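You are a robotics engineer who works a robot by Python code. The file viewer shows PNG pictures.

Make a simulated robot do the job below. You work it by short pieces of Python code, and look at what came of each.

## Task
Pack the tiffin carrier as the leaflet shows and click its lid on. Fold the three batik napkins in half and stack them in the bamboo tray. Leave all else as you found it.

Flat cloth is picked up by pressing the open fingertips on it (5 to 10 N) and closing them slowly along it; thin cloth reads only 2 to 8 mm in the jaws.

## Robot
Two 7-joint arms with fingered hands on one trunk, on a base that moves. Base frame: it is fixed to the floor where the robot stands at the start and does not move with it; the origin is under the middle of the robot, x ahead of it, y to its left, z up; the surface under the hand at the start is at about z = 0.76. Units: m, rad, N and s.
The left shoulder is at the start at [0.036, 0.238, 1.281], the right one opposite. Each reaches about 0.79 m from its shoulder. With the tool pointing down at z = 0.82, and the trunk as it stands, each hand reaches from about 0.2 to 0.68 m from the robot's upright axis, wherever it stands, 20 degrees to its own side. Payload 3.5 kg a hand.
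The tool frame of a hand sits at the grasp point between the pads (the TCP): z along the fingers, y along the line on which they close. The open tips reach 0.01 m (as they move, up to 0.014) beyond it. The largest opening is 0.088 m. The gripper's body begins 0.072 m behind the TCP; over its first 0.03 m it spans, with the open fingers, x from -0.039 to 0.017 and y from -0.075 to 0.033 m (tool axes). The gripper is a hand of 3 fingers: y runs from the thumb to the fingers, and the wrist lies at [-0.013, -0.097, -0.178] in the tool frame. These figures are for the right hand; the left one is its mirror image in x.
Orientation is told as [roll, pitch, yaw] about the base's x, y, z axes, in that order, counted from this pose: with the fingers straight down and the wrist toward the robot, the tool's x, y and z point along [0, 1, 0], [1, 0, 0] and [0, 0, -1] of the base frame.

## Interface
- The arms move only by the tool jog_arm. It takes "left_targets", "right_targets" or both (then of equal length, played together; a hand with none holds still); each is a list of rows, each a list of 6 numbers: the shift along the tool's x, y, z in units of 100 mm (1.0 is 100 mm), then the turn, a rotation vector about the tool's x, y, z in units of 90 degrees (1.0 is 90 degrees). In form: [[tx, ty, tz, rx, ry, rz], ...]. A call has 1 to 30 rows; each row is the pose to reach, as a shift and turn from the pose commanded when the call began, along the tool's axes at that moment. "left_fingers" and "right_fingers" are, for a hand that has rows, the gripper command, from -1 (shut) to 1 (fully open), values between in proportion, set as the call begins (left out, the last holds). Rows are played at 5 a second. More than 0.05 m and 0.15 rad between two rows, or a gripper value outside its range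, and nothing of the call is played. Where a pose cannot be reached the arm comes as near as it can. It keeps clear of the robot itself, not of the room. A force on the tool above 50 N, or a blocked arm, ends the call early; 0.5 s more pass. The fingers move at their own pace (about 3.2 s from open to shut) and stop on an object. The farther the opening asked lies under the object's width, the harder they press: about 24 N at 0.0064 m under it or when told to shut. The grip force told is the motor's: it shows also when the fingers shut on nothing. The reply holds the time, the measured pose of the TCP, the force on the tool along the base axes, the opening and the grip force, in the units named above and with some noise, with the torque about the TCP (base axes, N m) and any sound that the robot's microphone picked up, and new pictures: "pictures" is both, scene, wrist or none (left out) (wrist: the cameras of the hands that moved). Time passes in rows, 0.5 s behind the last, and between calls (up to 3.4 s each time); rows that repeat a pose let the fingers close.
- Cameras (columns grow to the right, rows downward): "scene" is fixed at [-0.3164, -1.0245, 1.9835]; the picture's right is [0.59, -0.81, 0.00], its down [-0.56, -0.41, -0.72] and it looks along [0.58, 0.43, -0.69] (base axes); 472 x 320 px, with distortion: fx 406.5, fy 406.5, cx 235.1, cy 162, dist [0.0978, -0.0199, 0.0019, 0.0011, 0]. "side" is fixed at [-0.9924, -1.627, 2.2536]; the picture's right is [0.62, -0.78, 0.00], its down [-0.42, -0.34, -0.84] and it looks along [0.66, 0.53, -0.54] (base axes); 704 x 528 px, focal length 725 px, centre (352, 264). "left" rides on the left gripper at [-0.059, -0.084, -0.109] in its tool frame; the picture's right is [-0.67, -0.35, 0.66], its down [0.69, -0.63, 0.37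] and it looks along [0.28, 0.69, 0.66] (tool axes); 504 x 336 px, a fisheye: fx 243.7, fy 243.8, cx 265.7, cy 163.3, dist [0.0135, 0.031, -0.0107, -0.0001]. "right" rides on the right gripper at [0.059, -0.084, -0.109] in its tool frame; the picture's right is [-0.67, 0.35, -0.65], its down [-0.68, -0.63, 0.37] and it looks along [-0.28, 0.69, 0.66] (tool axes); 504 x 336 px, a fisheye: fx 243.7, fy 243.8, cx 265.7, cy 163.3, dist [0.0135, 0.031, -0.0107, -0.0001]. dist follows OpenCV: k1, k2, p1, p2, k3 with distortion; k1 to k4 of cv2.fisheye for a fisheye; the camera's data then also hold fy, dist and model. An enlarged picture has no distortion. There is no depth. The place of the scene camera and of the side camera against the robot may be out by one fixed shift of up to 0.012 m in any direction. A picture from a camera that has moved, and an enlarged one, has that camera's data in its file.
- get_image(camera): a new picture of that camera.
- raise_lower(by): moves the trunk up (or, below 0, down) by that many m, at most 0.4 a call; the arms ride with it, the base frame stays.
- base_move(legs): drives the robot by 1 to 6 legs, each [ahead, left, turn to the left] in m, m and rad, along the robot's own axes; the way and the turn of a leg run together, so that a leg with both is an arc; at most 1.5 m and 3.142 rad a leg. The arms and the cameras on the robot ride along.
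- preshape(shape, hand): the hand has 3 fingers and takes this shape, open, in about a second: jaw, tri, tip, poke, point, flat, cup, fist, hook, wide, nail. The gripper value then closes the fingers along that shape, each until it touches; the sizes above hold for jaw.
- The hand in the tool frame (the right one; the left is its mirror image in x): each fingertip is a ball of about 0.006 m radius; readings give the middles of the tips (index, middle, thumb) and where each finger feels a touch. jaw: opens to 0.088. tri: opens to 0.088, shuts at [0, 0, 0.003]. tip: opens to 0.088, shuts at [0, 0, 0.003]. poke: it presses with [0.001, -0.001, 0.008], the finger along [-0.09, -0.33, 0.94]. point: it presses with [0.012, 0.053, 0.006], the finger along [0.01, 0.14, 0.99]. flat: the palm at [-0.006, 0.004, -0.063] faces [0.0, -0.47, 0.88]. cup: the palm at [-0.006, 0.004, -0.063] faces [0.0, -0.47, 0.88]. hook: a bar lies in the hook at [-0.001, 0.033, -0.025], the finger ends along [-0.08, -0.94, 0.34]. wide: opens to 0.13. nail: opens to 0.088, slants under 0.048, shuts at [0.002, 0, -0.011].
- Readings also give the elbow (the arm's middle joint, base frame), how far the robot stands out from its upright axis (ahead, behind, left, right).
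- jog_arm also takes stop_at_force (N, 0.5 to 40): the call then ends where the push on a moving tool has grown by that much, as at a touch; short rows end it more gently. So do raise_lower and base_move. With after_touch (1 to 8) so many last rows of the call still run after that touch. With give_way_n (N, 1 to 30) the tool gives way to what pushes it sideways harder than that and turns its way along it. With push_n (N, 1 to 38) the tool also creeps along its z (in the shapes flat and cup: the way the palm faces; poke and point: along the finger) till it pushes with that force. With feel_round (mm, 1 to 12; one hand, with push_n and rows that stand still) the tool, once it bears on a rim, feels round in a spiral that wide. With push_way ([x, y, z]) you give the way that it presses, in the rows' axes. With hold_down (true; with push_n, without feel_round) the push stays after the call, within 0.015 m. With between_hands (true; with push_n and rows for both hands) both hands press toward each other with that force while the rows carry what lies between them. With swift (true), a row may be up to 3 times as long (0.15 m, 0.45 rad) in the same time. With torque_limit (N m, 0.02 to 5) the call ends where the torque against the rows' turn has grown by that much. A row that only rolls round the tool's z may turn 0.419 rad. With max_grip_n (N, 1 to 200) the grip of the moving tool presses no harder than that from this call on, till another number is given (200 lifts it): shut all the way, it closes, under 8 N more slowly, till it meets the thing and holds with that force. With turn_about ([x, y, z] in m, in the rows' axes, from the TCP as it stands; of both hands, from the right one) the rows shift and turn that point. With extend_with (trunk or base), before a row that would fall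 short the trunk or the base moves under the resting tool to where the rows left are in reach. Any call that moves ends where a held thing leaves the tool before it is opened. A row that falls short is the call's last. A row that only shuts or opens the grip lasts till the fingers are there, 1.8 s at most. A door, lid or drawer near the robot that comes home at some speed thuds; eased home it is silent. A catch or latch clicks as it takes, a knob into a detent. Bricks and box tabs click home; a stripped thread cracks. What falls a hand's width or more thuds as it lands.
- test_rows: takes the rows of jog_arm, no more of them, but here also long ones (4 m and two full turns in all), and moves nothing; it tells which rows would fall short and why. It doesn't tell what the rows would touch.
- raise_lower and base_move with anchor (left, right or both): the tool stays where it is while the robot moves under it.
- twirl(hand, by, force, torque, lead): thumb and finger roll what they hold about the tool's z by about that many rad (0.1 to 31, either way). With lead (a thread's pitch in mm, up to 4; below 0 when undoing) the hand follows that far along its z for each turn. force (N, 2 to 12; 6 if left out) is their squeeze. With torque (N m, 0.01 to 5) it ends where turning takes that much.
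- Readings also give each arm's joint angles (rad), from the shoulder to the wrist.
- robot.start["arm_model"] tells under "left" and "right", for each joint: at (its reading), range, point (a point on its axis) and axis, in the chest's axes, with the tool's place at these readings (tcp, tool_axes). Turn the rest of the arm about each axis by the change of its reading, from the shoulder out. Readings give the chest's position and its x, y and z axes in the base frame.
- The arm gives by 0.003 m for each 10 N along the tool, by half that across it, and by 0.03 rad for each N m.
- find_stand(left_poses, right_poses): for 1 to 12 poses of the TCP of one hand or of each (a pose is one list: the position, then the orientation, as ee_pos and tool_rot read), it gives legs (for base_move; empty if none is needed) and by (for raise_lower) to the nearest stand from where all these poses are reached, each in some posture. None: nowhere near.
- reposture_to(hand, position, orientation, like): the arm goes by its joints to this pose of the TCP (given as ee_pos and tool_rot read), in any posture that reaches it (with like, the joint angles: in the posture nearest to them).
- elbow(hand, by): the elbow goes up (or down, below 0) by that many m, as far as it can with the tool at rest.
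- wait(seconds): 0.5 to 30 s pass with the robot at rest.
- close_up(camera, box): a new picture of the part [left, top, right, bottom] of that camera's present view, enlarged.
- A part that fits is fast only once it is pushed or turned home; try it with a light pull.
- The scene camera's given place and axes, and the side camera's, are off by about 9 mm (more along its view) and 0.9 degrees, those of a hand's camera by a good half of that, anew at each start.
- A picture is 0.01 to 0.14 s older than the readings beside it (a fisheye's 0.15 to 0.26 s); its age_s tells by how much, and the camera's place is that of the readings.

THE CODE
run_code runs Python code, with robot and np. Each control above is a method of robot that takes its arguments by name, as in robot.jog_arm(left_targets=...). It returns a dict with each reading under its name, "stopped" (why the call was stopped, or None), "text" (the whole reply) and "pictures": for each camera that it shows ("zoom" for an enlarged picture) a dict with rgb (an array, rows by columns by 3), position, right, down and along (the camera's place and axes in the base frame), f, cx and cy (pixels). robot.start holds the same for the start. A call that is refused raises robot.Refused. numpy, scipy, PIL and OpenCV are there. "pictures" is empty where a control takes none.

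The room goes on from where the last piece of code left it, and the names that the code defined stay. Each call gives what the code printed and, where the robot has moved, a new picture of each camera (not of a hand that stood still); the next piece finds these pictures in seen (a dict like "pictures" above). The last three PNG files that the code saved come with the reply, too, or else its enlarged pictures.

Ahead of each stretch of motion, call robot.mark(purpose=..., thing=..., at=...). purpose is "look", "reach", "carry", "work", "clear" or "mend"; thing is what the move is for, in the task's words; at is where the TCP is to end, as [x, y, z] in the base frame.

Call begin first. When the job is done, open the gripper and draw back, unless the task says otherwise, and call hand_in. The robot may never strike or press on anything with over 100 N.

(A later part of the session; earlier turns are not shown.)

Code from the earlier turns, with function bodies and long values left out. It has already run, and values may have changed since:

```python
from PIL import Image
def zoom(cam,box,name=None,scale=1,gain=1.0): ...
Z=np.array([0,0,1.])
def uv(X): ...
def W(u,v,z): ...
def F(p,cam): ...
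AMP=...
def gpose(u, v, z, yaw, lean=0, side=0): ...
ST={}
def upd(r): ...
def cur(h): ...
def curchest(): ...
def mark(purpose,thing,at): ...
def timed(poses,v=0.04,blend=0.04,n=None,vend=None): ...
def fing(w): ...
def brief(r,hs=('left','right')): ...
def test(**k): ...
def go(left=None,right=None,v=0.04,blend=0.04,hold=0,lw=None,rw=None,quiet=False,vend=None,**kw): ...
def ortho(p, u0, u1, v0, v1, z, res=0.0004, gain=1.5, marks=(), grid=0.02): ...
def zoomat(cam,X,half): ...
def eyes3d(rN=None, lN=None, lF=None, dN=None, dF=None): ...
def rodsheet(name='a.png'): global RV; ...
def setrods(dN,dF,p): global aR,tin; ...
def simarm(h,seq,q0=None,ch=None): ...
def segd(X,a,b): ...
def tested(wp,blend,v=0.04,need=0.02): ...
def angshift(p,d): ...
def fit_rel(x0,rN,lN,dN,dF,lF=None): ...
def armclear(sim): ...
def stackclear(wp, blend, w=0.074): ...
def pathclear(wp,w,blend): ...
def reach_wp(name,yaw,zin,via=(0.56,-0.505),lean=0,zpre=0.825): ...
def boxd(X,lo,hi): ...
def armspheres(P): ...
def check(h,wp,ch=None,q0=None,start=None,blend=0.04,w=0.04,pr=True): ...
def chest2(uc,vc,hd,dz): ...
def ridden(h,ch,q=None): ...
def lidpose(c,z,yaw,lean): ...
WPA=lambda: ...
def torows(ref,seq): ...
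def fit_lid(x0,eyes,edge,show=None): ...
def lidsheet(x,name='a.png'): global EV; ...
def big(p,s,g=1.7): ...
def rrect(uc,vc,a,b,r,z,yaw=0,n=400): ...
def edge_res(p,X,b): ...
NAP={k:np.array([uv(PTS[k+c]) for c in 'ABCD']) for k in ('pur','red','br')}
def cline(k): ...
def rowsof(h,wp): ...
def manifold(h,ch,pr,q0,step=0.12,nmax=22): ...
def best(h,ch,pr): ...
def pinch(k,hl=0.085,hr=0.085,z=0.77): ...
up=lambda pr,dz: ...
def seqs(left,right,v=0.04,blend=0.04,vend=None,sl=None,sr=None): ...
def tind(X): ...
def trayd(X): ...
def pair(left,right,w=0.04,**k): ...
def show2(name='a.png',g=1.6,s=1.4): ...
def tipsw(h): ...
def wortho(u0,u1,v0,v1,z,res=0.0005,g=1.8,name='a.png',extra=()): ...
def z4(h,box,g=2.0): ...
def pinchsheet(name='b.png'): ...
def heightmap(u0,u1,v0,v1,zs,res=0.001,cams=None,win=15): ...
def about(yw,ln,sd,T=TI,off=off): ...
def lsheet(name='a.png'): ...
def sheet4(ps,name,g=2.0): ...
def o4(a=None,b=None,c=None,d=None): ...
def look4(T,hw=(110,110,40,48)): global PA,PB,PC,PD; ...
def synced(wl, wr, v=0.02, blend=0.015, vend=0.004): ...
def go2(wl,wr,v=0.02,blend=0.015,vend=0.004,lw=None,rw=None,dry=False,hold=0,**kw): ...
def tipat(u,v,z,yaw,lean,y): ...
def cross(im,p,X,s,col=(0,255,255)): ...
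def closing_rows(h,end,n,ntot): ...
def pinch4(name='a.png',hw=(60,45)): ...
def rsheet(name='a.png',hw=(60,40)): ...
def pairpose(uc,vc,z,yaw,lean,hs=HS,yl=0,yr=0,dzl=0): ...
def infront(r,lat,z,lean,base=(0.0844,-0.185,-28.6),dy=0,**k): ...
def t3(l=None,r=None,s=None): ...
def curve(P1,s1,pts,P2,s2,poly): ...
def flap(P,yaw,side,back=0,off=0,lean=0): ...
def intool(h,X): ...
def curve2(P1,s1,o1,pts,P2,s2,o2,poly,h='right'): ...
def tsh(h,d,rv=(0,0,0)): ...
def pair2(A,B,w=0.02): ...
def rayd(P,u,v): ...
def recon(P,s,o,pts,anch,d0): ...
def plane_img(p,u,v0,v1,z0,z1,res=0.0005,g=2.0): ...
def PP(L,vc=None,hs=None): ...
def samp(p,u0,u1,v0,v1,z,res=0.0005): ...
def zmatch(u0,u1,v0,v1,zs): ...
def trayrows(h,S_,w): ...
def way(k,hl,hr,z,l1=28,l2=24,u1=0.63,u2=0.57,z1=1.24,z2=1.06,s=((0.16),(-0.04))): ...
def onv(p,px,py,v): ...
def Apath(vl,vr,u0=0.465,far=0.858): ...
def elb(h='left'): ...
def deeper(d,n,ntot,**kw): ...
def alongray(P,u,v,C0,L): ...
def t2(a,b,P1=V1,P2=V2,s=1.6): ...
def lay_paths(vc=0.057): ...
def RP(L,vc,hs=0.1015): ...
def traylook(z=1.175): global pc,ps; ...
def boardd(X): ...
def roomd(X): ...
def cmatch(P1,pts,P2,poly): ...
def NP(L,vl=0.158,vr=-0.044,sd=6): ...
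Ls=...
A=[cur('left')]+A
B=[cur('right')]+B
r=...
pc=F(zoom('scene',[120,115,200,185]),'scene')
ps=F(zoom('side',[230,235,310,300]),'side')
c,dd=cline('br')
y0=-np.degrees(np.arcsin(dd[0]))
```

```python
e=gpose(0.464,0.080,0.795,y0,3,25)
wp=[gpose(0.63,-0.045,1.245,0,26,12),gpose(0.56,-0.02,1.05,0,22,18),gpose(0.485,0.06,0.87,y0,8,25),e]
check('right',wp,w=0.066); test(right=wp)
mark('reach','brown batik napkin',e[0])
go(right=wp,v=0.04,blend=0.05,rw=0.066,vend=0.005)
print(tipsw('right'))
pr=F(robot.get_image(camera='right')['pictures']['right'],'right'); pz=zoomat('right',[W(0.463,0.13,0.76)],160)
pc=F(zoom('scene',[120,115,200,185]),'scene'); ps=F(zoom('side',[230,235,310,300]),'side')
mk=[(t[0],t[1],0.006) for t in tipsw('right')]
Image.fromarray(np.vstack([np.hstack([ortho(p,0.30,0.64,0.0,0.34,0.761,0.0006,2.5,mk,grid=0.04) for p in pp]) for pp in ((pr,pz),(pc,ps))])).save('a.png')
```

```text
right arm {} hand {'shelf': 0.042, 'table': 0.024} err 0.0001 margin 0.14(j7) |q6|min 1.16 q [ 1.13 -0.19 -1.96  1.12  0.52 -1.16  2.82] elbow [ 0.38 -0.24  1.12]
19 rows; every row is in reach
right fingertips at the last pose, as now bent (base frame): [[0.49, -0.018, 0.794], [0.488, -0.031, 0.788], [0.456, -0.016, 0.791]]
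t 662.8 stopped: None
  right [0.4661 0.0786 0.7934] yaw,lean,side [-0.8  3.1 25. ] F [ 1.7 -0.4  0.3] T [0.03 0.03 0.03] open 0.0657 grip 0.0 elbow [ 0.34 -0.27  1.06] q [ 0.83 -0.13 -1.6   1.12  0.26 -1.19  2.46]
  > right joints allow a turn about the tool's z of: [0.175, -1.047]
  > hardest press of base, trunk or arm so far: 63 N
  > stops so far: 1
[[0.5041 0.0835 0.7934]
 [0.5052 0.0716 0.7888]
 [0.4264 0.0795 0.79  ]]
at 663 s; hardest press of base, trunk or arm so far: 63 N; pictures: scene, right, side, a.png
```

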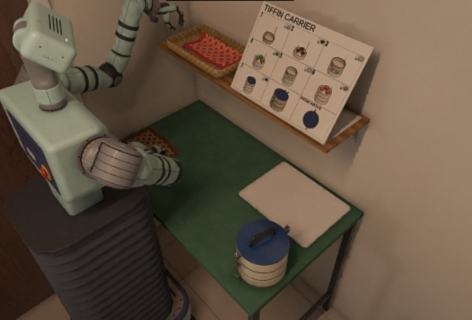

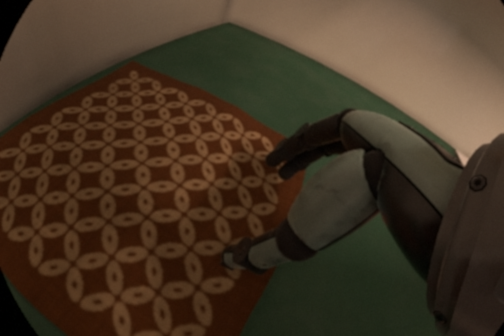

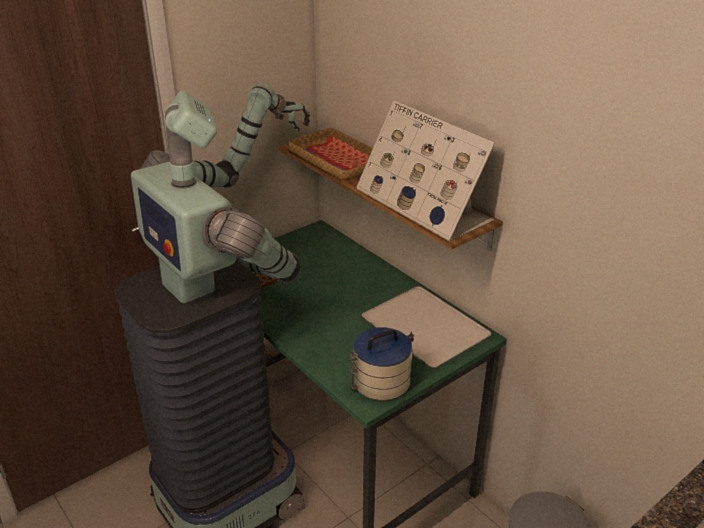

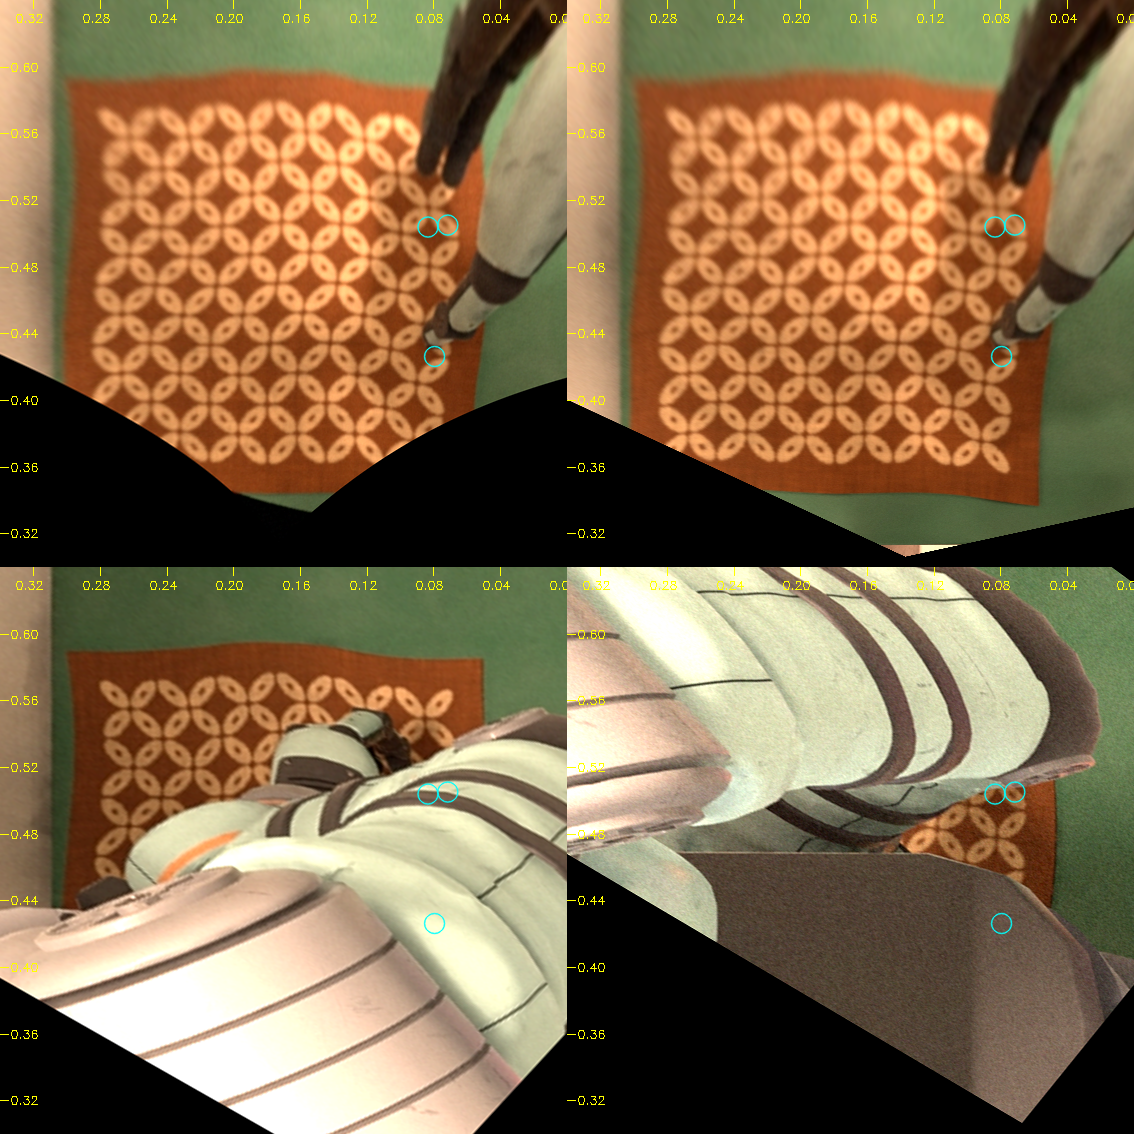

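```python
import inspect
look4(W(0.465,0.15,0.762),(140,160,60,70))
brief(robot.start if False else ST) if False else None
print(uv(cur('right')[0]),uv(cur('left')[0]))
```

```text
[0.4661 0.0786 0.7934] [0.7178 0.1604 1.2665]
at 663 s; hardest press of base, trunk or arm so far: 63 N; pictures: a.png, b.png
```

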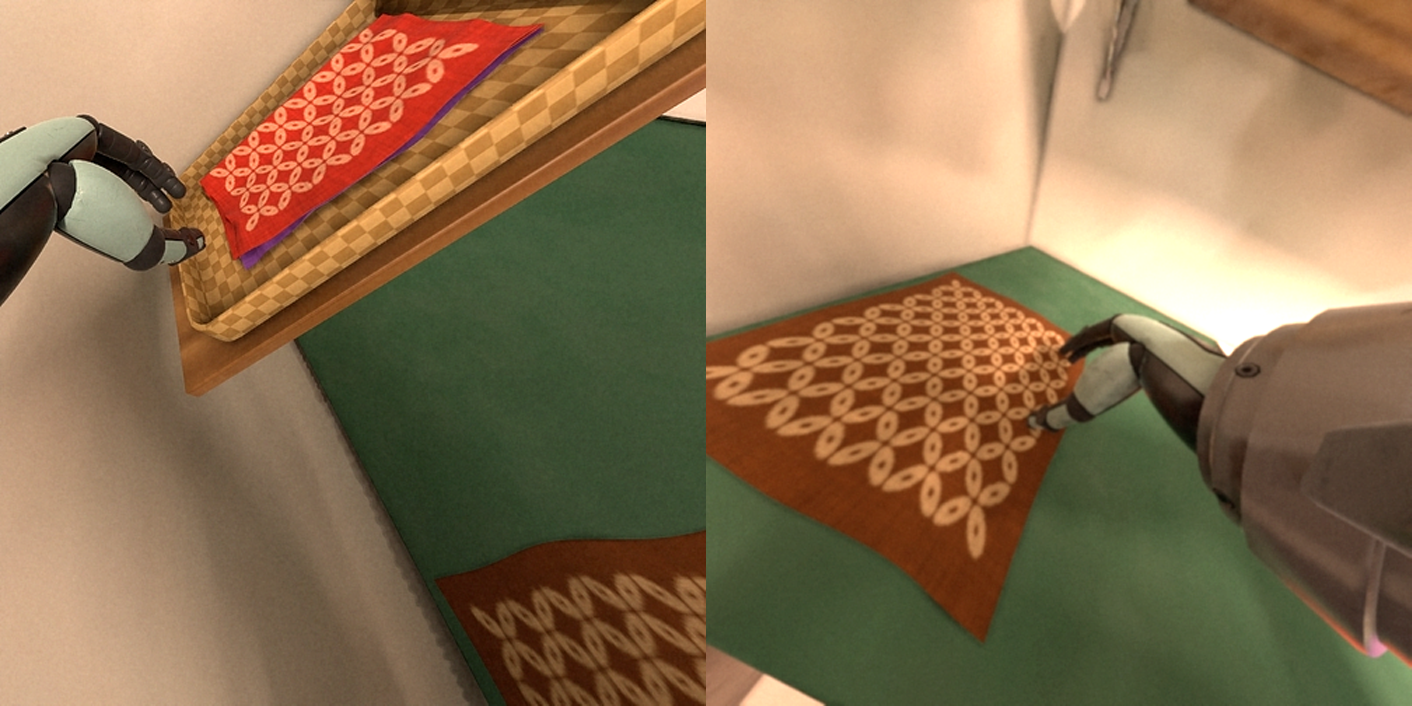

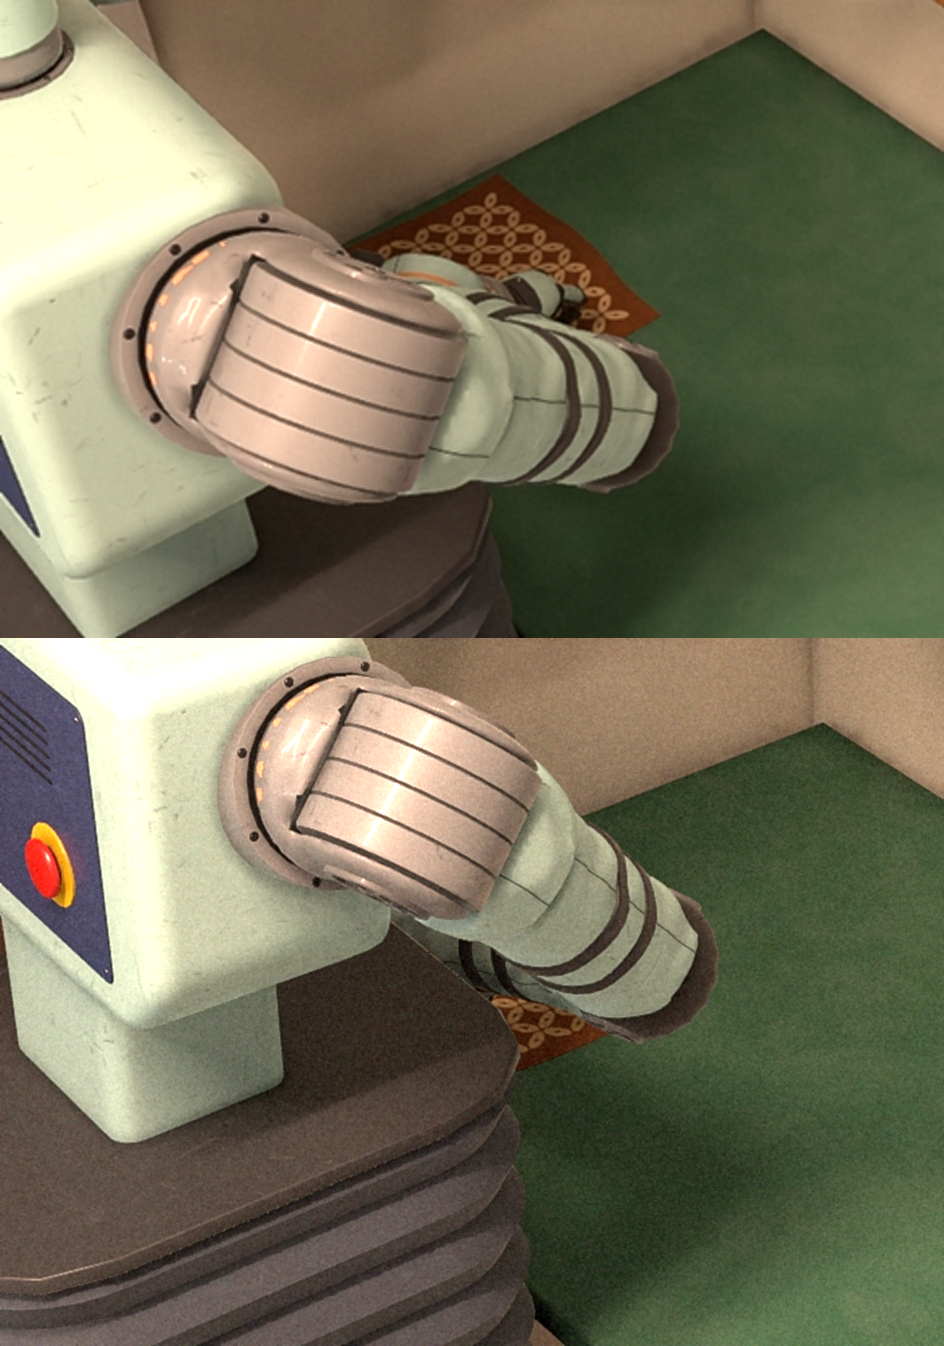

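```python
T1=gpose(0.4635,0.079,0.766,-0.8,2.5,25)
check('right',[gpose(0.4635,0.079,0.774,-0.8,2.5,25),gpose(0.4635,-0.03,0.771,-0.8,1.5,8),gpose(0.4635,-0.12,0.770,-0.8,0.8,0)],w=0.066)
mark('reach','brown batik napkin',T1[0])
r=go(right=[gpose(0.4635,0.079,0.780,-0.8,2.5,25),T1],v=0.005,blend=0.005,stop_at_force=5)
print(tipsw('right'), r['right_touch'] if 'right_touch' in r else [k for k in r.keys() if 'right' in k])
```

```text
right arm {} hand {'table': 0.0} err 0.0002 margin 0.27(j2) |q6|min 1.14 q [ 0.78  0.3  -1.62  1.58  0.54 -1.61  2.3 ] elbow [ 0.36 -0.4   1.06]
t 664.6 stopped: stopped in row 6 (right hand): the force on the tool changed by as much as was asked; the commanded pose now lies on the row's line, as far along as the tool got
  right [0.4642 0.0785 0.7718] yaw,lean,side [-0.9  2.6 24.9] F [-0.4  0.8  2.3] T [-0.23 -0.12 -0.21] open 0.0655 grip 0.1 elbow [ 0.32 -0.26  1.05] q [ 0.77 -0.16 -1.58  1.02  0.18 -1.1   2.42]
  > right_touch: [-, [-0.0132, 0.039, 0.01], -]
  > right joints allow a turn about the tool's z of: [0.0, -1.047]
  > hardest press of base, trunk or arm so far: 63 N
  > stops so far: 1
  > stopped in row 6 (right hand): the force on the tool changed by as much as was asked; the commanded pose now lies on the row's line, as far along as the tool got
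[[0.5021 0.0833 0.7715]
 [0.5033 0.0714 0.7669]
 [0.4244 0.0795 0.7687]] [None, [-0.0132, 0.039, 0.01], None]
at 665 s; hardest press of base, trunk or arm so far: 63 N; pictures: scene, right, side
```

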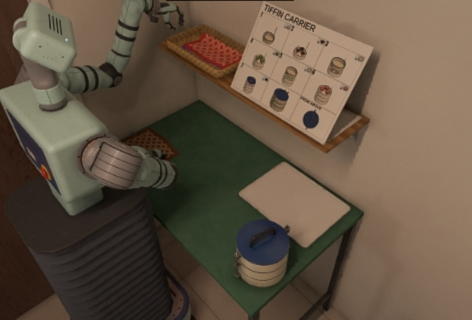

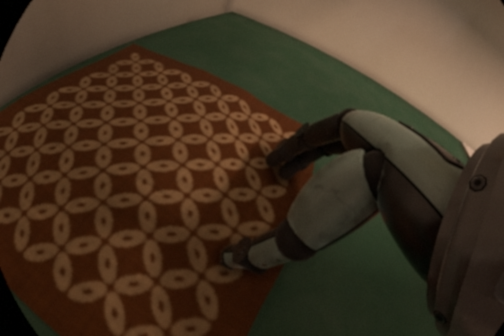

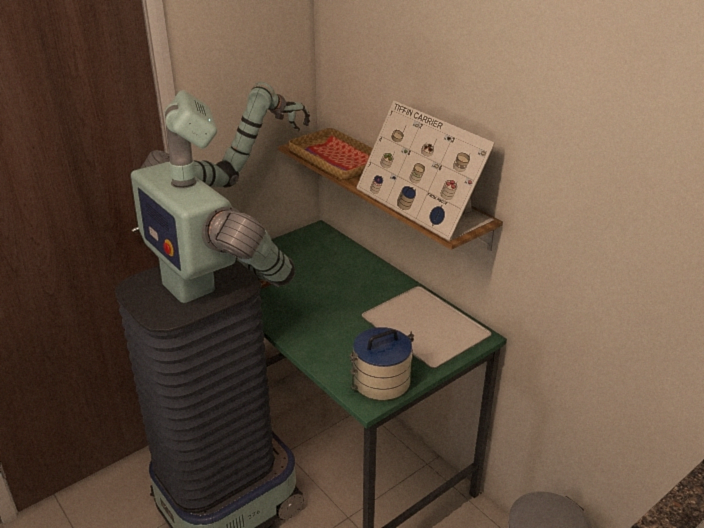

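```python
wp=[gpose(0.464,0.072,0.7712,-0.8,1.2,24),gpose(0.464,-0.02,0.7703,-0.6,1.0,10),gpose(0.464,-0.125,0.7698,-0.3,0.8,0)]
seq=timed([cur('right')]+wp,0.011,0.01,vend=0.003); print(len(seq))
rows=torows(cur('right'),[cur('right')]*2+seq)
print(robot.test_rows(right_targets=rows)['text'].split('\n')[0])
pw=(cur('right')[1].T@(-Z)).round(4).tolist(); print(pw)
mark('work','brown batik napkin',wp[-1][0])
r=upd(robot.jog_arm(right_targets=rows,push_n=5,push_way=pw)); brief(r,['right']); print(tipsw('right'))
p=F(robot.get_image(camera='right')['pictures']['right'],'right'); pl=F(robot.get_image(camera='left')['pictures']['left'],'left')
mk=[(t[0],t[1],0.005) for t in tipsw('right')]
Image.fromarray(np.hstack([ortho(p,0.30,0.64,-0.22,0.2,0.761,0.0006,1.8,mk,grid=0.04),ortho(pl,0.30,0.64,-0.22,0.2,0.761,0.0006,1.8,mk,grid=0.04)])).save('a.png')
```

```text
21
every row is in reach
[-0.4201, -0.045, 0.9064]
t 669.6 stopped: None
  right [ 0.4639 -0.1257  0.769 ] yaw,lean,side [0.  0.6 0.1] F [0.6 2.2 0.7] T [-0.17 -0.01 -0.11] open 0.0657 grip 0.1 elbow [ 0.33 -0.41  1.04] q [ 0.65  0.31 -1.48  1.6   0.44 -1.6   2.14]
  > right_touch: [-, [-0.0074, 0.0387, 0.0098], -]
  > right joints allow a turn about the tool's z of: [0.873, -3.491]
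  > hardest press of base, trunk or arm so far: 63 N
  > stops so far: 1
[[ 0.5017 -0.1217  0.7653]
 [ 0.5028 -0.1344  0.7661]
 [ 0.424  -0.1259  0.7673]]
at 670 s; hardest press of base, trunk or arm so far: 63 N; pictures: scene, right, side, a.png
```

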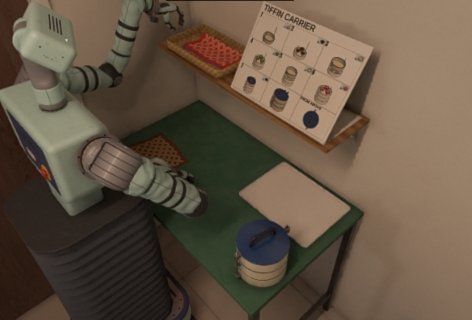

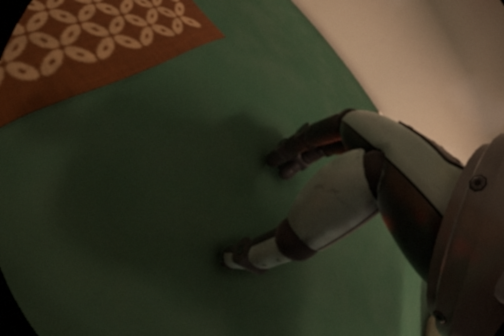

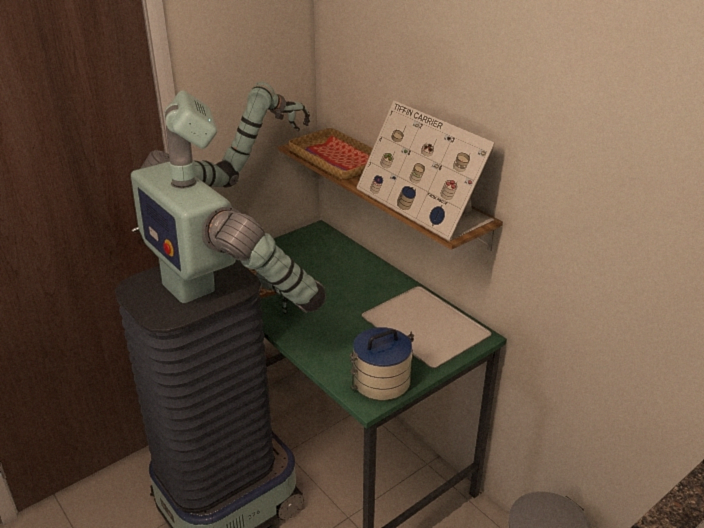

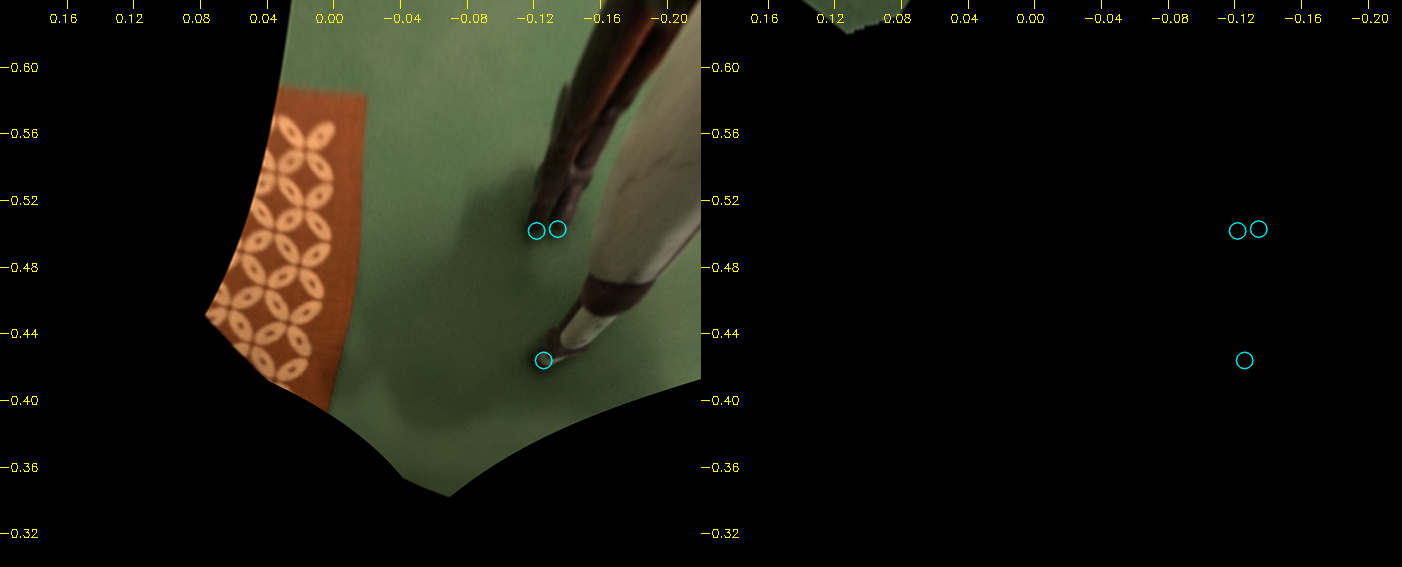

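```python
ps=F(zoom('side',[235,245,315,325]),'side'); pc=F(zoom('scene',[115,115,215,195]),'scene')
Image.fromarray(np.hstack([ortho(ps,0.30,0.64,-0.1,0.33,0.761,0.0006,2.2,grid=0.04),ortho(pc,0.30,0.64,-0.1,0.33,0.761,0.0006,2.2,grid=0.04)])).save('b.png')
for vl,sd in ((0.205,0),(0.205,10),(0.205,20),(0.17,0),(0.13,0),(0.09,0)):
    wl=[gpose(0.63,0.16,1.24,0,28),gpose(0.57,0.25*0.16+0.75*vl,1.06,0,24,sd*0.5),gpose(0.485,vl,0.85,-1,7,sd),gpose(0.465,vl,0.77,0,0.8,sd)]
    print(vl,sd,end=' '); check('left',wl,w=0.066)
```

```text
0.205 0 left arm {'lwall': 0.051, 'handle': -0.02, 'frame': 0.023} hand {'frame': 0.045, 'shelf': 0.04, 'table': 0.0} err 0.0001 margin 0.21(j4) |q6|min 1.03 q [-0.24  0.23  0.06  1.79  0.58 -1.03  0.18] elbow [0.08 0.19 0.98]
0.205 10 left arm {'lwall': 0.046, 'handle': -0.025, 'frame': 0.02} hand {'shelf': 0.04, 'table': -0.0} err 0.0001 margin 0.19(j4) |q6|min 1.03 q [-0.25  0.29 -0.08  1.82  0.29 -1.03  0.39] elbow [0.08 0.2  0.99]
0.205 20 left arm {'lwall': 0.038, 'handle': -0.033, 'frame': 0.016} hand {'shelf': 0.04, 'table': -0.001} err 0.0001 margin 0.18(j4) |q6|min 1.11 q [-0.22  0.34 -0.23  1.82  0.04 -1.11  0.61] elbow [0.09 0.22 0.99]
0.17 0 left arm {'lwall': 0.056, 'handle': -0.014, 'frame': 0.028} hand {'shelf': 0.04, 'table': 0.0} err 0.0001 margin 0.19(j4) |q6|min 1.02 q [-0.25  0.25 -0.07  1.83  0.46 -1.02  0.35] elbow [0.08 0.19 0.98]
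0.13 0 left arm {'lwall': 0.061, 'handle': -0.008, 'frame': 0.033} hand {'shelf': 0.04, 'table': 0.0} err 0.0001 margin 0.17(j4) |q6|min 1.04 q [-0.23  0.27 -0.21  1.85  0.33 -1.04  0.55] elbow [0.09 0.2  0.98]
0.09 0 left arm {'lwall': 0.063, 'handle': -0.003, 'frame': 0.035} hand {'shelf': 0.04, 'table': 0.0} err 0.0001 margin 0.16(j4) |q6|min 1.09 q [-0.19  0.29 -0.35  1.85  0.22 -1.09  0.75] elbow [0.1  0.2  0.98]
at 670 s; hardest press of base, trunk or arm so far: 63 N; pictures: b.png
```

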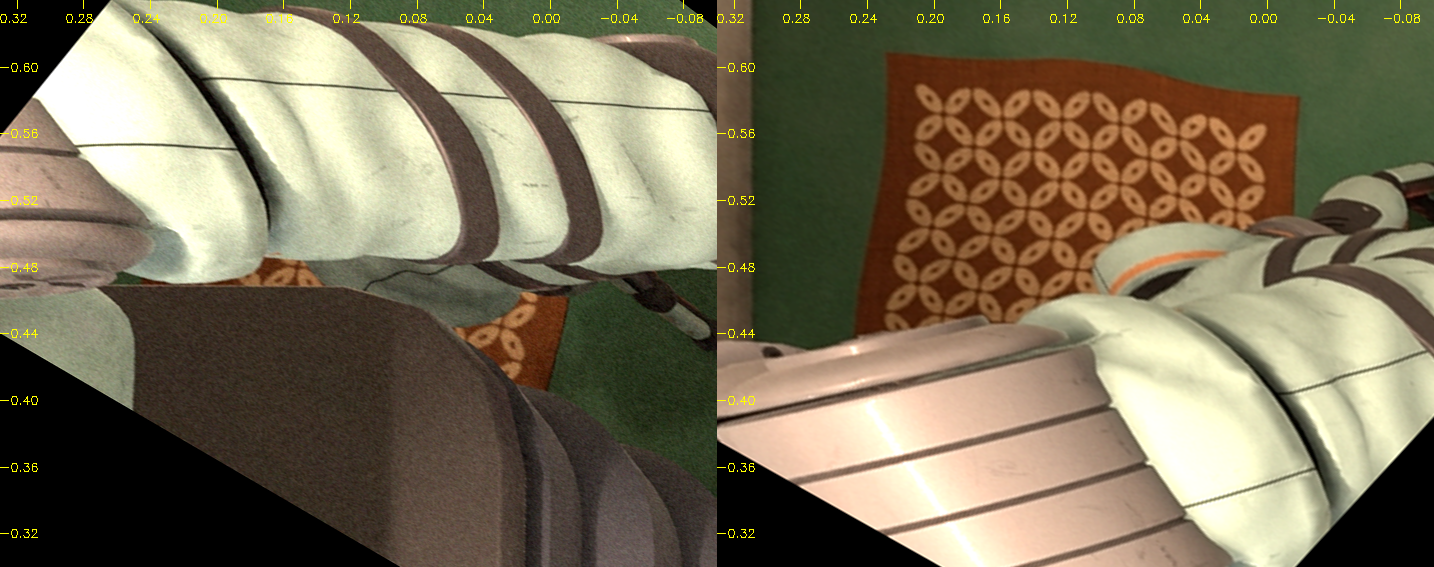

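```python
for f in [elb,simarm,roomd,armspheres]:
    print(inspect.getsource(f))
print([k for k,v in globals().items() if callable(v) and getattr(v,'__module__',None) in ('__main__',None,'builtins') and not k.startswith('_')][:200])
print(np.round(ST['left_joint angles'],2), uv(ST['left_elbow']))
```

```text
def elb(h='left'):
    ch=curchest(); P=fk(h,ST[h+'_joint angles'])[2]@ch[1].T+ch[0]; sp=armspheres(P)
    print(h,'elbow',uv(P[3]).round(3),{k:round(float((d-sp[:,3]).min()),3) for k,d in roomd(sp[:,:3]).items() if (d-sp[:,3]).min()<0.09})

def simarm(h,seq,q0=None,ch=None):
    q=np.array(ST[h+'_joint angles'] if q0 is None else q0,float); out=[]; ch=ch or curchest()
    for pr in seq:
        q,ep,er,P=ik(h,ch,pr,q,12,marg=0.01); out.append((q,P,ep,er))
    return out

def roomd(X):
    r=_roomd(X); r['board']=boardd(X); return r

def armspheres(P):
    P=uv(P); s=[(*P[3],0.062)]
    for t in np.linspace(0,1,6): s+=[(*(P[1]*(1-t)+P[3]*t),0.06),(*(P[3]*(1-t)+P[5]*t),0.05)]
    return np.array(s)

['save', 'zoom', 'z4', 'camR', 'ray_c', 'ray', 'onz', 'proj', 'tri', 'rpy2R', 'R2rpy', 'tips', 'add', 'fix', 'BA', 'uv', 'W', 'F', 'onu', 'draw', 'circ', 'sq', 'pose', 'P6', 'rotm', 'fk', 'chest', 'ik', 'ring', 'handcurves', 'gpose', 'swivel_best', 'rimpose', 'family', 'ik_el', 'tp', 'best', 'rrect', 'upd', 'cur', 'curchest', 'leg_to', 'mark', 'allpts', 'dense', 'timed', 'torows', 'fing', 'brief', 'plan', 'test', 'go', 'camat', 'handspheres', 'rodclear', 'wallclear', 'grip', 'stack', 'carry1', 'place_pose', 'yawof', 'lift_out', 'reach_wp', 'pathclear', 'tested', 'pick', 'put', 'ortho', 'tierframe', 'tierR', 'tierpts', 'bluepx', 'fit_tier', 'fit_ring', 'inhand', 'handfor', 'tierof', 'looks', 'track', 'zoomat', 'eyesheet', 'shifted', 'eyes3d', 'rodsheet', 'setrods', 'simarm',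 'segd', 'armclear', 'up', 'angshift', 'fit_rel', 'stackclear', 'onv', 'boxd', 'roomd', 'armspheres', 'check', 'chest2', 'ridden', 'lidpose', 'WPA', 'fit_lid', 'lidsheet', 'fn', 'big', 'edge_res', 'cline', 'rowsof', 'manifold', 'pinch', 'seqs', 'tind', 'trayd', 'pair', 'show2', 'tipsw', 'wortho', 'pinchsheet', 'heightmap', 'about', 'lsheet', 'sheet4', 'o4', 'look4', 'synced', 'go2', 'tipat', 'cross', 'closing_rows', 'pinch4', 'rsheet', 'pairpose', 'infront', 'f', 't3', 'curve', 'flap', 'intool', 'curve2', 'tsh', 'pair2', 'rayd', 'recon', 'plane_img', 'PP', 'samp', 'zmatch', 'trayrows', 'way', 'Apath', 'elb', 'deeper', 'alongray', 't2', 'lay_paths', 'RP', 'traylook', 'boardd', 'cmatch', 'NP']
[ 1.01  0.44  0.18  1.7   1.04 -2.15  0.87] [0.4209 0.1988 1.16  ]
at 670 s; hardest press of base, trunk or arm so far: 63 N; pictures: none, as the robot has not moved
```

```python
ch=curchest(); print(uv(ch[0]))
print([ (k,ST[k]) for k in ST if 'stands' in k or 'out' in k])
```

```text
[ 0.1015 -0.1221  1.2738]
[('stands out', [0.64, 0.26, 0.38, 0.34]), ("left joints allow a turn about the tool's z of", [2.094, -1.745]), ("right joints allow a turn about the tool's z of", [0.873, -3.491]), ('right hand out of reach, approached as far as the arm can', 'row 4 (row 4: joint 4 at its end (1 is at the shoulder); short by 0.006 m and 0.0 rad)')]
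at 670 s; hardest press of base, trunk or arm so far: 63 N; pictures: none, as the robot has not moved
```

```python
q0=np.array([-0.24,0.23,0.06,1.79,0.58,-1.03,0.18])
for (u,v,yaw,sd) in ((0.485,0.21,-6,0),(0.485,0.21,-6,15),(0.48,0.12,0,0),(0.47,0.06,0,0),(0.54,0.08,0,0)):
    print(u,v,yaw,sd)
    for t in manifold('left',ch,gpose(u,v,0.77,yaw,0.8,sd),q0,0.12,6):
        print('   ',t[0],t[1].round(2),t[2].round(3),'mg %.2f cl %.3f'%(t[3],t[4]))
print('now')
for t in manifold('left',ch,cur('left'),ST['left_joint angles'],0.12,7):
    print('   ',t[0],t[1].round(2),t[2].round(3),'mg %.2f cl %.3f'%(t[3],t[4]))
print(AMP['left']['lo'],AMP['left']['hi'])
```

```text
0.485 0.21 -6 0
    -5 [-0.14  0.63 -0.27  1.72  0.63 -0.85  0.47] [0.117 0.292 1.025] mg 0.79 cl -0.062
    -4 [-0.16  0.57 -0.21  1.72  0.65 -0.88  0.39] [0.113 0.279 1.017] mg 0.79 cl -0.062
    -3 [-0.17  0.51 -0.15  1.72  0.67 -0.91  0.32] [0.109 0.264 1.009] mg 0.79 cl -0.062
    -2 [-0.17  0.45 -0.09  1.72  0.68 -0.95  0.24] [0.106 0.249 1.001] mg 0.79 cl -0.049
    -1 [-0.18  0.39 -0.03  1.72  0.69 -0.98  0.17] [0.104 0.232 0.994] mg 0.79 cl -0.032
    0 [-0.18  0.32  0.03  1.72  0.7  -1.02  0.1 ] [0.104 0.215 0.988] mg 0.72 cl -0.015
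    1 [-0.17  0.25  0.09  1.72  0.71 -1.05  0.02] [0.105 0.198 0.983] mg 0.65 cl 0.003
    2 [-0.17  0.19  0.15  1.72  0.71 -1.08 -0.05] [0.107 0.18  0.978] mg 0.59 cl 0.017
    3 [-0.15  0.12  0.22  1.72  0.71 -1.12 -0.12] [0.11  0.162 0.975] mg 0.52 cl 0.027
    4 [-0.14  0.06  0.28  1.72  0.71 -1.15 -0.18] [0.115 0.145 0.973] mg 0.46 cl 0.031
    5 [-0.12 -0.01  0.35  1.72  0.71 -1.18 -0.25] [0.121 0.128 0.971] mg 0.39 cl 0.031
0.485 0.21 -6 15
    -5 [-0.15  0.5  -0.28  1.77  0.26 -1.01  0.56] [0.111 0.258 1.005] mg 0.74 cl -0.058
    -4 [-0.17  0.44 -0.22  1.77  0.26 -1.01  0.48] [0.106 0.243 0.998] mg 0.74 cl -0.043
    -3 [-0.18  0.38 -0.17  1.77  0.27 -1.01  0.39] [0.102 0.227 0.992] mg 0.74 cl -0.027
    -2 [-0.19  0.32 -0.11  1.77  0.27 -1.01  0.3 ] [0.1   0.211 0.987] mg 0.72 cl -0.010
    -1 [-0.19  0.26 -0.06  1.77  0.28 -1.01  0.22] [0.098 0.194 0.983] mg 0.66 cl 0.007
    0 [-0.2   0.19 -0.    1.77  0.29 -1.01  0.13] [0.098 0.178 0.979] mg 0.59 cl 0.024
    1 [-0.19  0.13  0.05  1.77  0.29 -1.01  0.05] [0.098 0.16  0.976] mg 0.53 cl 0.041
    2 [-0.19  0.07  0.11  1.77  0.3  -1.01 -0.04] [0.1   0.143 0.974] mg 0.47 cl 0.055
    3 [-0.18  0.01  0.16  1.77  0.3  -1.01 -0.13] [0.103 0.126 0.973] mg 0.41 cl 0.061
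    4 [-0.17 -0.06  0.22  1.77  0.31 -1.02 -0.21] [0.107 0.11  0.972] mg 0.35 cl 0.068
    5 [-0.15 -0.12  0.28  1.77  0.31 -1.02 -0.29] [0.113 0.093 0.973] mg 0.29 cl 0.073
0.48 0.12 0 0
    -5 [-0.16  0.35 -0.3   1.81  0.31 -1.06  0.7 ] [0.109 0.215 0.987] mg 0.70 cl -0.015
    -4 [-0.17  0.29 -0.25  1.81  0.31 -1.06  0.61] [0.103 0.199 0.983] mg 0.69 cl 0.002
    -3 [-0.19  0.22 -0.2   1.81  0.32 -1.06  0.53] [0.099 0.182 0.979] mg 0.63 cl 0.020
    -2 [-0.2   0.16 -0.14  1.81  0.32 -1.07  0.44] [0.097 0.164 0.977] mg 0.56 cl 0.038
    -1 [-0.21  0.1  -0.09  1.81  0.32 -1.07  0.36] [0.095 0.146 0.975] mg 0.50 cl 0.056
    0 [-0.21  0.03 -0.04  1.81  0.33 -1.07  0.27] [0.095 0.128 0.974] mg 0.43 cl 0.074
    1 [-0.21 -0.03  0.02  1.81  0.33 -1.08  0.19] [0.096 0.11  0.974] mg 0.37 cl 0.090
    2 [-0.21 -0.1   0.07  1.81  0.33 -1.08  0.1 ] [0.098 0.092 0.975] mg 0.30 cl 0.103
    3 [-0.2  -0.16  0.13  1.81  0.33 -1.08  0.02] [0.101 0.075 0.977] mg 0.24 cl 0.109
    4 [-0.19 -0.23  0.19  1.81  0.34 -1.09 -0.06] [0.105 0.058 0.979] mg 0.18 cl 0.116
    5 [-0.18 -0.29  0.25  1.81  0.34 -1.09 -0.15] [0.111 0.041 0.983] mg 0.11 cl 0.122
0.47 0.06 0 0
    -5 [-0.17  0.21 -0.37  1.83  0.15 -1.12  0.75] [0.102 0.171 0.977] mg 0.61 cl 0.031
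    -4 [-0.2   0.14 -0.32  1.83  0.15 -1.11  0.67] [0.097 0.154 0.975] mg 0.55 cl 0.048
    -3 [-0.21  0.08 -0.27  1.82  0.14 -1.09  0.58] [0.092 0.137 0.975] mg 0.48 cl 0.065
    -2 [-0.23  0.02 -0.22  1.82  0.14 -1.08  0.49] [0.089 0.119 0.975] mg 0.42 cl 0.082
    -1 [-0.24 -0.04 -0.18  1.82  0.14 -1.07  0.41] [0.086 0.102 0.976] mg 0.36 cl 0.097
    0 [-0.25 -0.11 -0.13  1.82  0.14 -1.06  0.32] [0.085 0.084 0.978] mg 0.30 cl 0.111
    1 [-0.26 -0.17 -0.08  1.82  0.14 -1.04  0.23] [0.085 0.066 0.98 ] mg 0.23 cl 0.122
    2 [-0.26 -0.23 -0.03  1.82  0.14 -1.03  0.14] [0.087 0.049 0.984] mg 0.17 cl 0.132
    3 [-0.26 -0.3   0.03  1.82  0.14 -1.02  0.05] [0.089 0.033 0.988] mg 0.11 cl 0.137
    4 [-0.26 -0.36  0.08  1.82  0.14 -1.01 -0.03] [0.093 0.017 0.993] mg 0.04 cl 0.137
0.54 0.08 0 0
    -5 [ 0.04  0.26 -0.34  1.64  0.27 -1.11  0.76] [0.172 0.188 0.98 ] mg 0.66 cl 0.013
    -4 [ 0.02  0.2  -0.28  1.63  0.26 -1.1   0.68] [0.166 0.173 0.976] mg 0.61 cl 0.029
    -3 [ 0.01  0.14 -0.22  1.63  0.25 -1.1   0.59] [0.162 0.156 0.973] mg 0.54 cl 0.046
    -2 [-0.    0.08 -0.16  1.63  0.24 -1.1   0.51] [0.158 0.14  0.972] mg 0.48 cl 0.062
    -1 [-0.01  0.02 -0.11  1.63  0.23 -1.09  0.43] [0.156 0.123 0.971] mg 0.42 cl 0.079
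    0 [-0.02 -0.04 -0.05  1.63  0.21 -1.08  0.35] [0.155 0.106 0.971] mg 0.36 cl 0.093
    1 [-0.02 -0.1   0.02  1.63  0.2  -1.08  0.26] [0.154 0.089 0.972] mg 0.30 cl 0.106
    2 [-0.01 -0.16  0.08  1.63  0.19 -1.07  0.18] [0.155 0.073 0.975] mg 0.24 cl 0.117
    3 [-0.01 -0.22  0.14  1.63  0.18 -1.06  0.1 ] [0.157 0.057 0.978] mg 0.18 cl 0.127
    4 [ 0.   -0.28  0.2   1.63  0.17 -1.06  0.02] [0.16  0.042 0.982] mg 0.12 cl 0.136
    5 [ 0.02 -0.34  0.27  1.63  0.16 -1.05 -0.06] [0.164 0.027 0.986] mg 0.06 cl 0.137
now
    -6 [ 1.02  0.85 -0.22  1.69  1.26 -1.84  1.09] [0.394 0.294 1.212] mg 0.82 cl -0.023
    -5 [ 1.01  0.78 -0.15  1.69  1.23 -1.9   1.06] [0.399 0.281 1.199] mg 0.82 cl -0.010
    -4 [ 1.    0.71 -0.09  1.69  1.2  -1.96  1.03] [0.404 0.267 1.188] mg 0.82 cl 0.004
    -3 [ 1.    0.64 -0.02  1.69  1.16 -2.01  1.  ] [0.409 0.251 1.179] mg 0.82 cl 0.018
    -2 [ 1.    0.58  0.04  1.69  1.12 -2.06  0.96] [0.414 0.235 1.17 ] mg 0.80 cl 0.033
    -1 [ 1.    0.51  0.11  1.69  1.08 -2.1   0.91] [0.418 0.218 1.164] mg 0.76 cl 0.048
    0 [ 1.01  0.44  0.17  1.69  1.03 -2.14  0.87] [0.422 0.2   1.159] mg 0.72 cl 0.063
    1 [ 1.02  0.37  0.23  1.69  0.98 -2.17  0.82] [0.425 0.183 1.155] mg 0.70 cl 0.077
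    2 [ 1.04  0.31  0.29  1.7   0.92 -2.19  0.76] [0.428 0.165 1.154] mg 0.68 cl 0.091
    3 [ 1.06  0.25  0.35  1.7   0.86 -2.2   0.7 ] [0.43  0.148 1.153] mg 0.65 cl 0.105
    4 [ 1.08  0.2   0.4   1.7   0.8  -2.21  0.64] [0.432 0.132 1.154] mg 0.60 cl 0.111
    5 [ 1.1   0.14  0.46  1.7   0.74 -2.2   0.58] [0.433 0.116 1.157] mg 0.54 cl 0.111
    6 [ 1.13  0.09  0.52  1.7   0.68 -2.2   0.51] [0.435 0.101 1.16 ] mg 0.50 cl 0.111
[-1.1519 -0.4014 -2.5656  0.0349 -2.8623 -2.8623 -3.002 ] [2.9671 2.5656 2.5656 2.5133 2.8623 2.8623 3.002 ]
at 670 s; hardest press of base, trunk or arm so far: 63 N; pictures: none, as the robot has not moved
```

```python
PL=gpose(0.486,0.207,0.792,-7,0.8); PR=gpose(0.4635,0.020,0.788,-7,0.8)
mark('reach','brown batik napkin',PL[0])
r=upd(robot.elbow(hand='left',by=-0.04)); brief(r); elb()
for va,vb in ((0.16,0.195),(0.15,0.17),(0.12,0.13)):
    wl=[gpose(0.63,va,1.24,0,28),gpose(0.57,vb,1.06,-2,24),gpose(0.50,0.2,0.87,-6,7),PL]
    check('left',wl,w=0.066)
```

```text
t 670.4 stopped: None
  left [0.7177 0.1589 1.2668] yaw,lean,side [ 0.  18.8  0.2] F [-1.2  1.3 -0.6] T [-0.19 -0.2  -0.23] open 0.0238 grip 0.0 elbow [0.43 0.16 1.15] q [ 1.04  0.3   0.31  1.7   0.92 -2.2   0.75]
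  right [ 0.4639 -0.1261  0.769 ] yaw,lean,side [0.  0.6 0.2] F [0.3 1.5 1.5] T [-0.13  0.09 -0.04] open 0.0659 grip 0.1 elbow [ 0.33 -0.41  1.04] q [ 0.65  0.31 -1.48  1.6   0.44 -1.6   2.14]
  > left hand out of reach, approached as far as the arm can: row 1
  > right_touch: [-, [-0.0081, 0.0403, 0.0102], -]
  > hardest press of base, trunk or arm so far: 63 N
  > stops so far: 1
left elbow [0.429 0.161 1.154] {}
left arm {'lwall': 0.051, 'handle': 0.022, 'frame': 0.033} hand {'frame': 0.041, 'shelf': 0.04, 'table': 0.022} err 0.0001 margin 0.21(j4) |q6|min 1.22 q [-0.15  0.11  0.23  1.8   0.74 -1.22 -0.09] elbow [0.11 0.16 0.97]
left arm {'lwall': 0.051, 'handle': 0.014, 'frame': 0.033} hand {'frame': 0.041, 'shelf': 0.04, 'table': 0.022} err 0.0001 margin 0.19(j4) |q6|min 1.18 q [-0.17  0.18  0.17  1.8   0.74 -1.18 -0.02] elbow [0.11 0.18 0.98]
left arm {'lwall': 0.051, 'handle': -0.014, 'frame': 0.027} hand {'frame': 0.041, 'shelf': 0.04, 'table': 0.022} err 0.0001 margin 0.17(j4) |q6|min 1.11 q [-0.18  0.31  0.06  1.8   0.74 -1.11  0.11] elbow [0.1  0.21 0.99]
at 670 s; hardest press of base, trunk or arm so far: 63 N; pictures: scene, side
```

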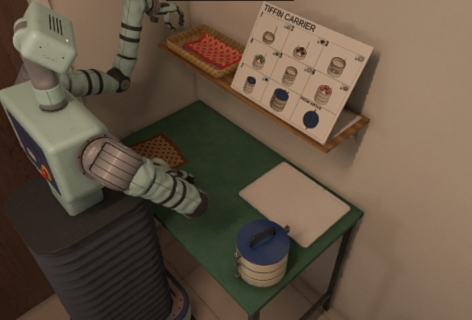

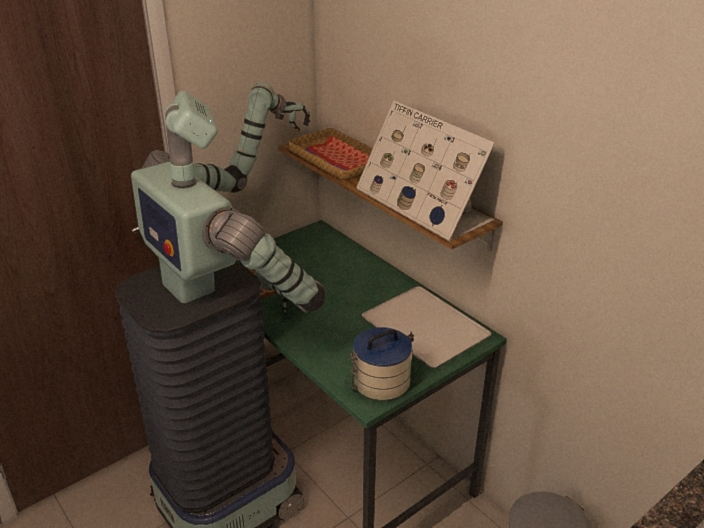

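```python
for va,vb,sa,sb in ((0.18,0.21,0,0),(0.195,0.21,0,0),(0.18,0.205,0,8),(0.18,0.205,8,15),(0.18,0.205,-8,-5)):
    wl=[gpose(0.63,va,1.24,0,28,sa),gpose(0.57,vb,1.06,-2,24,sb),gpose(0.50,0.207,0.87,-6,7,sb*0.5),PL]
    print(va,vb,sa,sb,end=' '); check('left',wl,w=0.066)
wr=[gpose(0.464,-0.115,0.785,-1,0.8),gpose(0.4635,-0.01,0.795,-6,0.8),PR]
check('right',wr,w=0.066)
pair2([PL],[PR],0.066)
```

```text
0.18 0.21 0 0 left arm {'lwall': 0.051, 'handle': 0.026, 'frame': 0.031} hand {'frame': 0.039, 'shelf': 0.04, 'table': 0.022} err 0.0001 margin 0.23(j4) |q6|min 1.25 q [-0.14  0.05  0.29  1.8   0.74 -1.25 -0.15] elbow [0.12 0.14 0.97]
0.195 0.21 0 0 left arm {'lwall': 0.051, 'handle': 0.028, 'frame': 0.031} hand {'frame': 0.039, 'shelf': 0.04, 'table': 0.022} err 0.0001 margin 0.23(j4) |q6|min 1.26 q [-0.13  0.03  0.31  1.8   0.74 -1.26 -0.17] elbow [0.12 0.14 0.97]
0.18 0.205 0 8 left arm {'lwall': 0.051, 'handle': 0.014, 'frame': 0.033} hand {'frame': 0.041, 'shelf': 0.04, 'table': 0.022} err 0.0001 margin 0.20(j4) |q6|min 1.18 q [-0.17  0.19  0.16  1.8   0.74 -1.18 -0.01] elbow [0.11 0.18 0.98]
0.18 0.205 8 15 left arm {'lwall': 0.037, 'handle': -0.034, 'frame': 0.022} hand {'frame': 0.041, 'shelf': 0.039, 'table': 0.022} err 0.0001 margin 0.19(j4) |q6|min 1.07 q [-0.18  0.39 -0.01  1.8   0.73 -1.07  0.19] elbow [0.1  0.23 1.  ]
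0.18 0.205 -8 -5 left arm {'lwall': 0.043, 'handle': 0.038, 'frame': 0.025} hand {'frame': 0.033, 'shelf': 0.039, 'table': 0.022} err 0.0001 margin 0.25(j4) |q6|min 1.32 q [-0.09 -0.08  0.42  1.8   0.72 -1.32 -0.28] elbow [0.13 0.11 0.97]
right arm {} hand {'table': 0.005} err 0.0001 margin 0.19(j2) |q6|min 1.62 q [ 0.72 -0.21 -1.39  1.06  0.47 -1.69  2.21] elbow [ 0.31 -0.25  1.05]
hand gap [0.03]
at 670 s; hardest press of base, trunk or arm so far: 63 N; pictures: none, as the robot has not moved
```

```python
mark('reach','brown batik napkin',PL[0])
r=go(left=[gpose(0.63,0.18,1.24,0,28),gpose(0.56,0.208,1.03,-2,22)],right=wr,v=0.03,lw=0.066)
elb()
check('left',[gpose(0.50,0.207,0.87,-6,7),PL],w=0.066)
wortho(0.32,0.64,-0.06,0.30,0.761)
```

```text
t 674.1 stopped: None
  left [0.5609 0.2095 1.0291] yaw,lean,side [-2. 22. -0.] F [-0.5  1.3 -0.2] T [-0.11 -0.2  -0.1 ] open 0.0645 grip 0.0 elbow [0.18 0.19 0.98] q [ 0.07  0.22  0.32  2.25  0.87 -1.56  0.34]
  right [0.464  0.0207 0.7868] yaw,lean,side [-7.2  0.9 -0.4] F [ 1.1 -0.5 -0.4] T [0.05 0.   0.01] open 0.0661 grip 0.0 elbow [ 0.33 -0.25  1.06] q [ 0.8  -0.21 -1.49  1.04  0.59 -1.69  2.3 ]
  > left joints allow a turn about the tool's z of: [4.712, -0.698]
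  > right joints allow a turn about the tool's z of: [0.0, -1.745]
  > hardest press of base, trunk or arm so far: 63 N
  > stops so far: 1
left elbow [0.18  0.194 0.982] {'lwall': 0.053, 'handle': 0.007, 'frame': 0.033}
left arm {'lwall': 0.051, 'handle': 0.009, 'frame': 0.031} hand {'frame': 0.039, 'table': 0.022} err 0.0001 margin 0.27(j4) |q6|min 1.19 q [-0.16  0.17  0.18  1.8   0.74 -1.19 -0.03] elbow [0.11 0.18 0.98]
at 674 s; hardest press of base, trunk or arm so far: 63 N; pictures: scene, right, left, side, a.png
```

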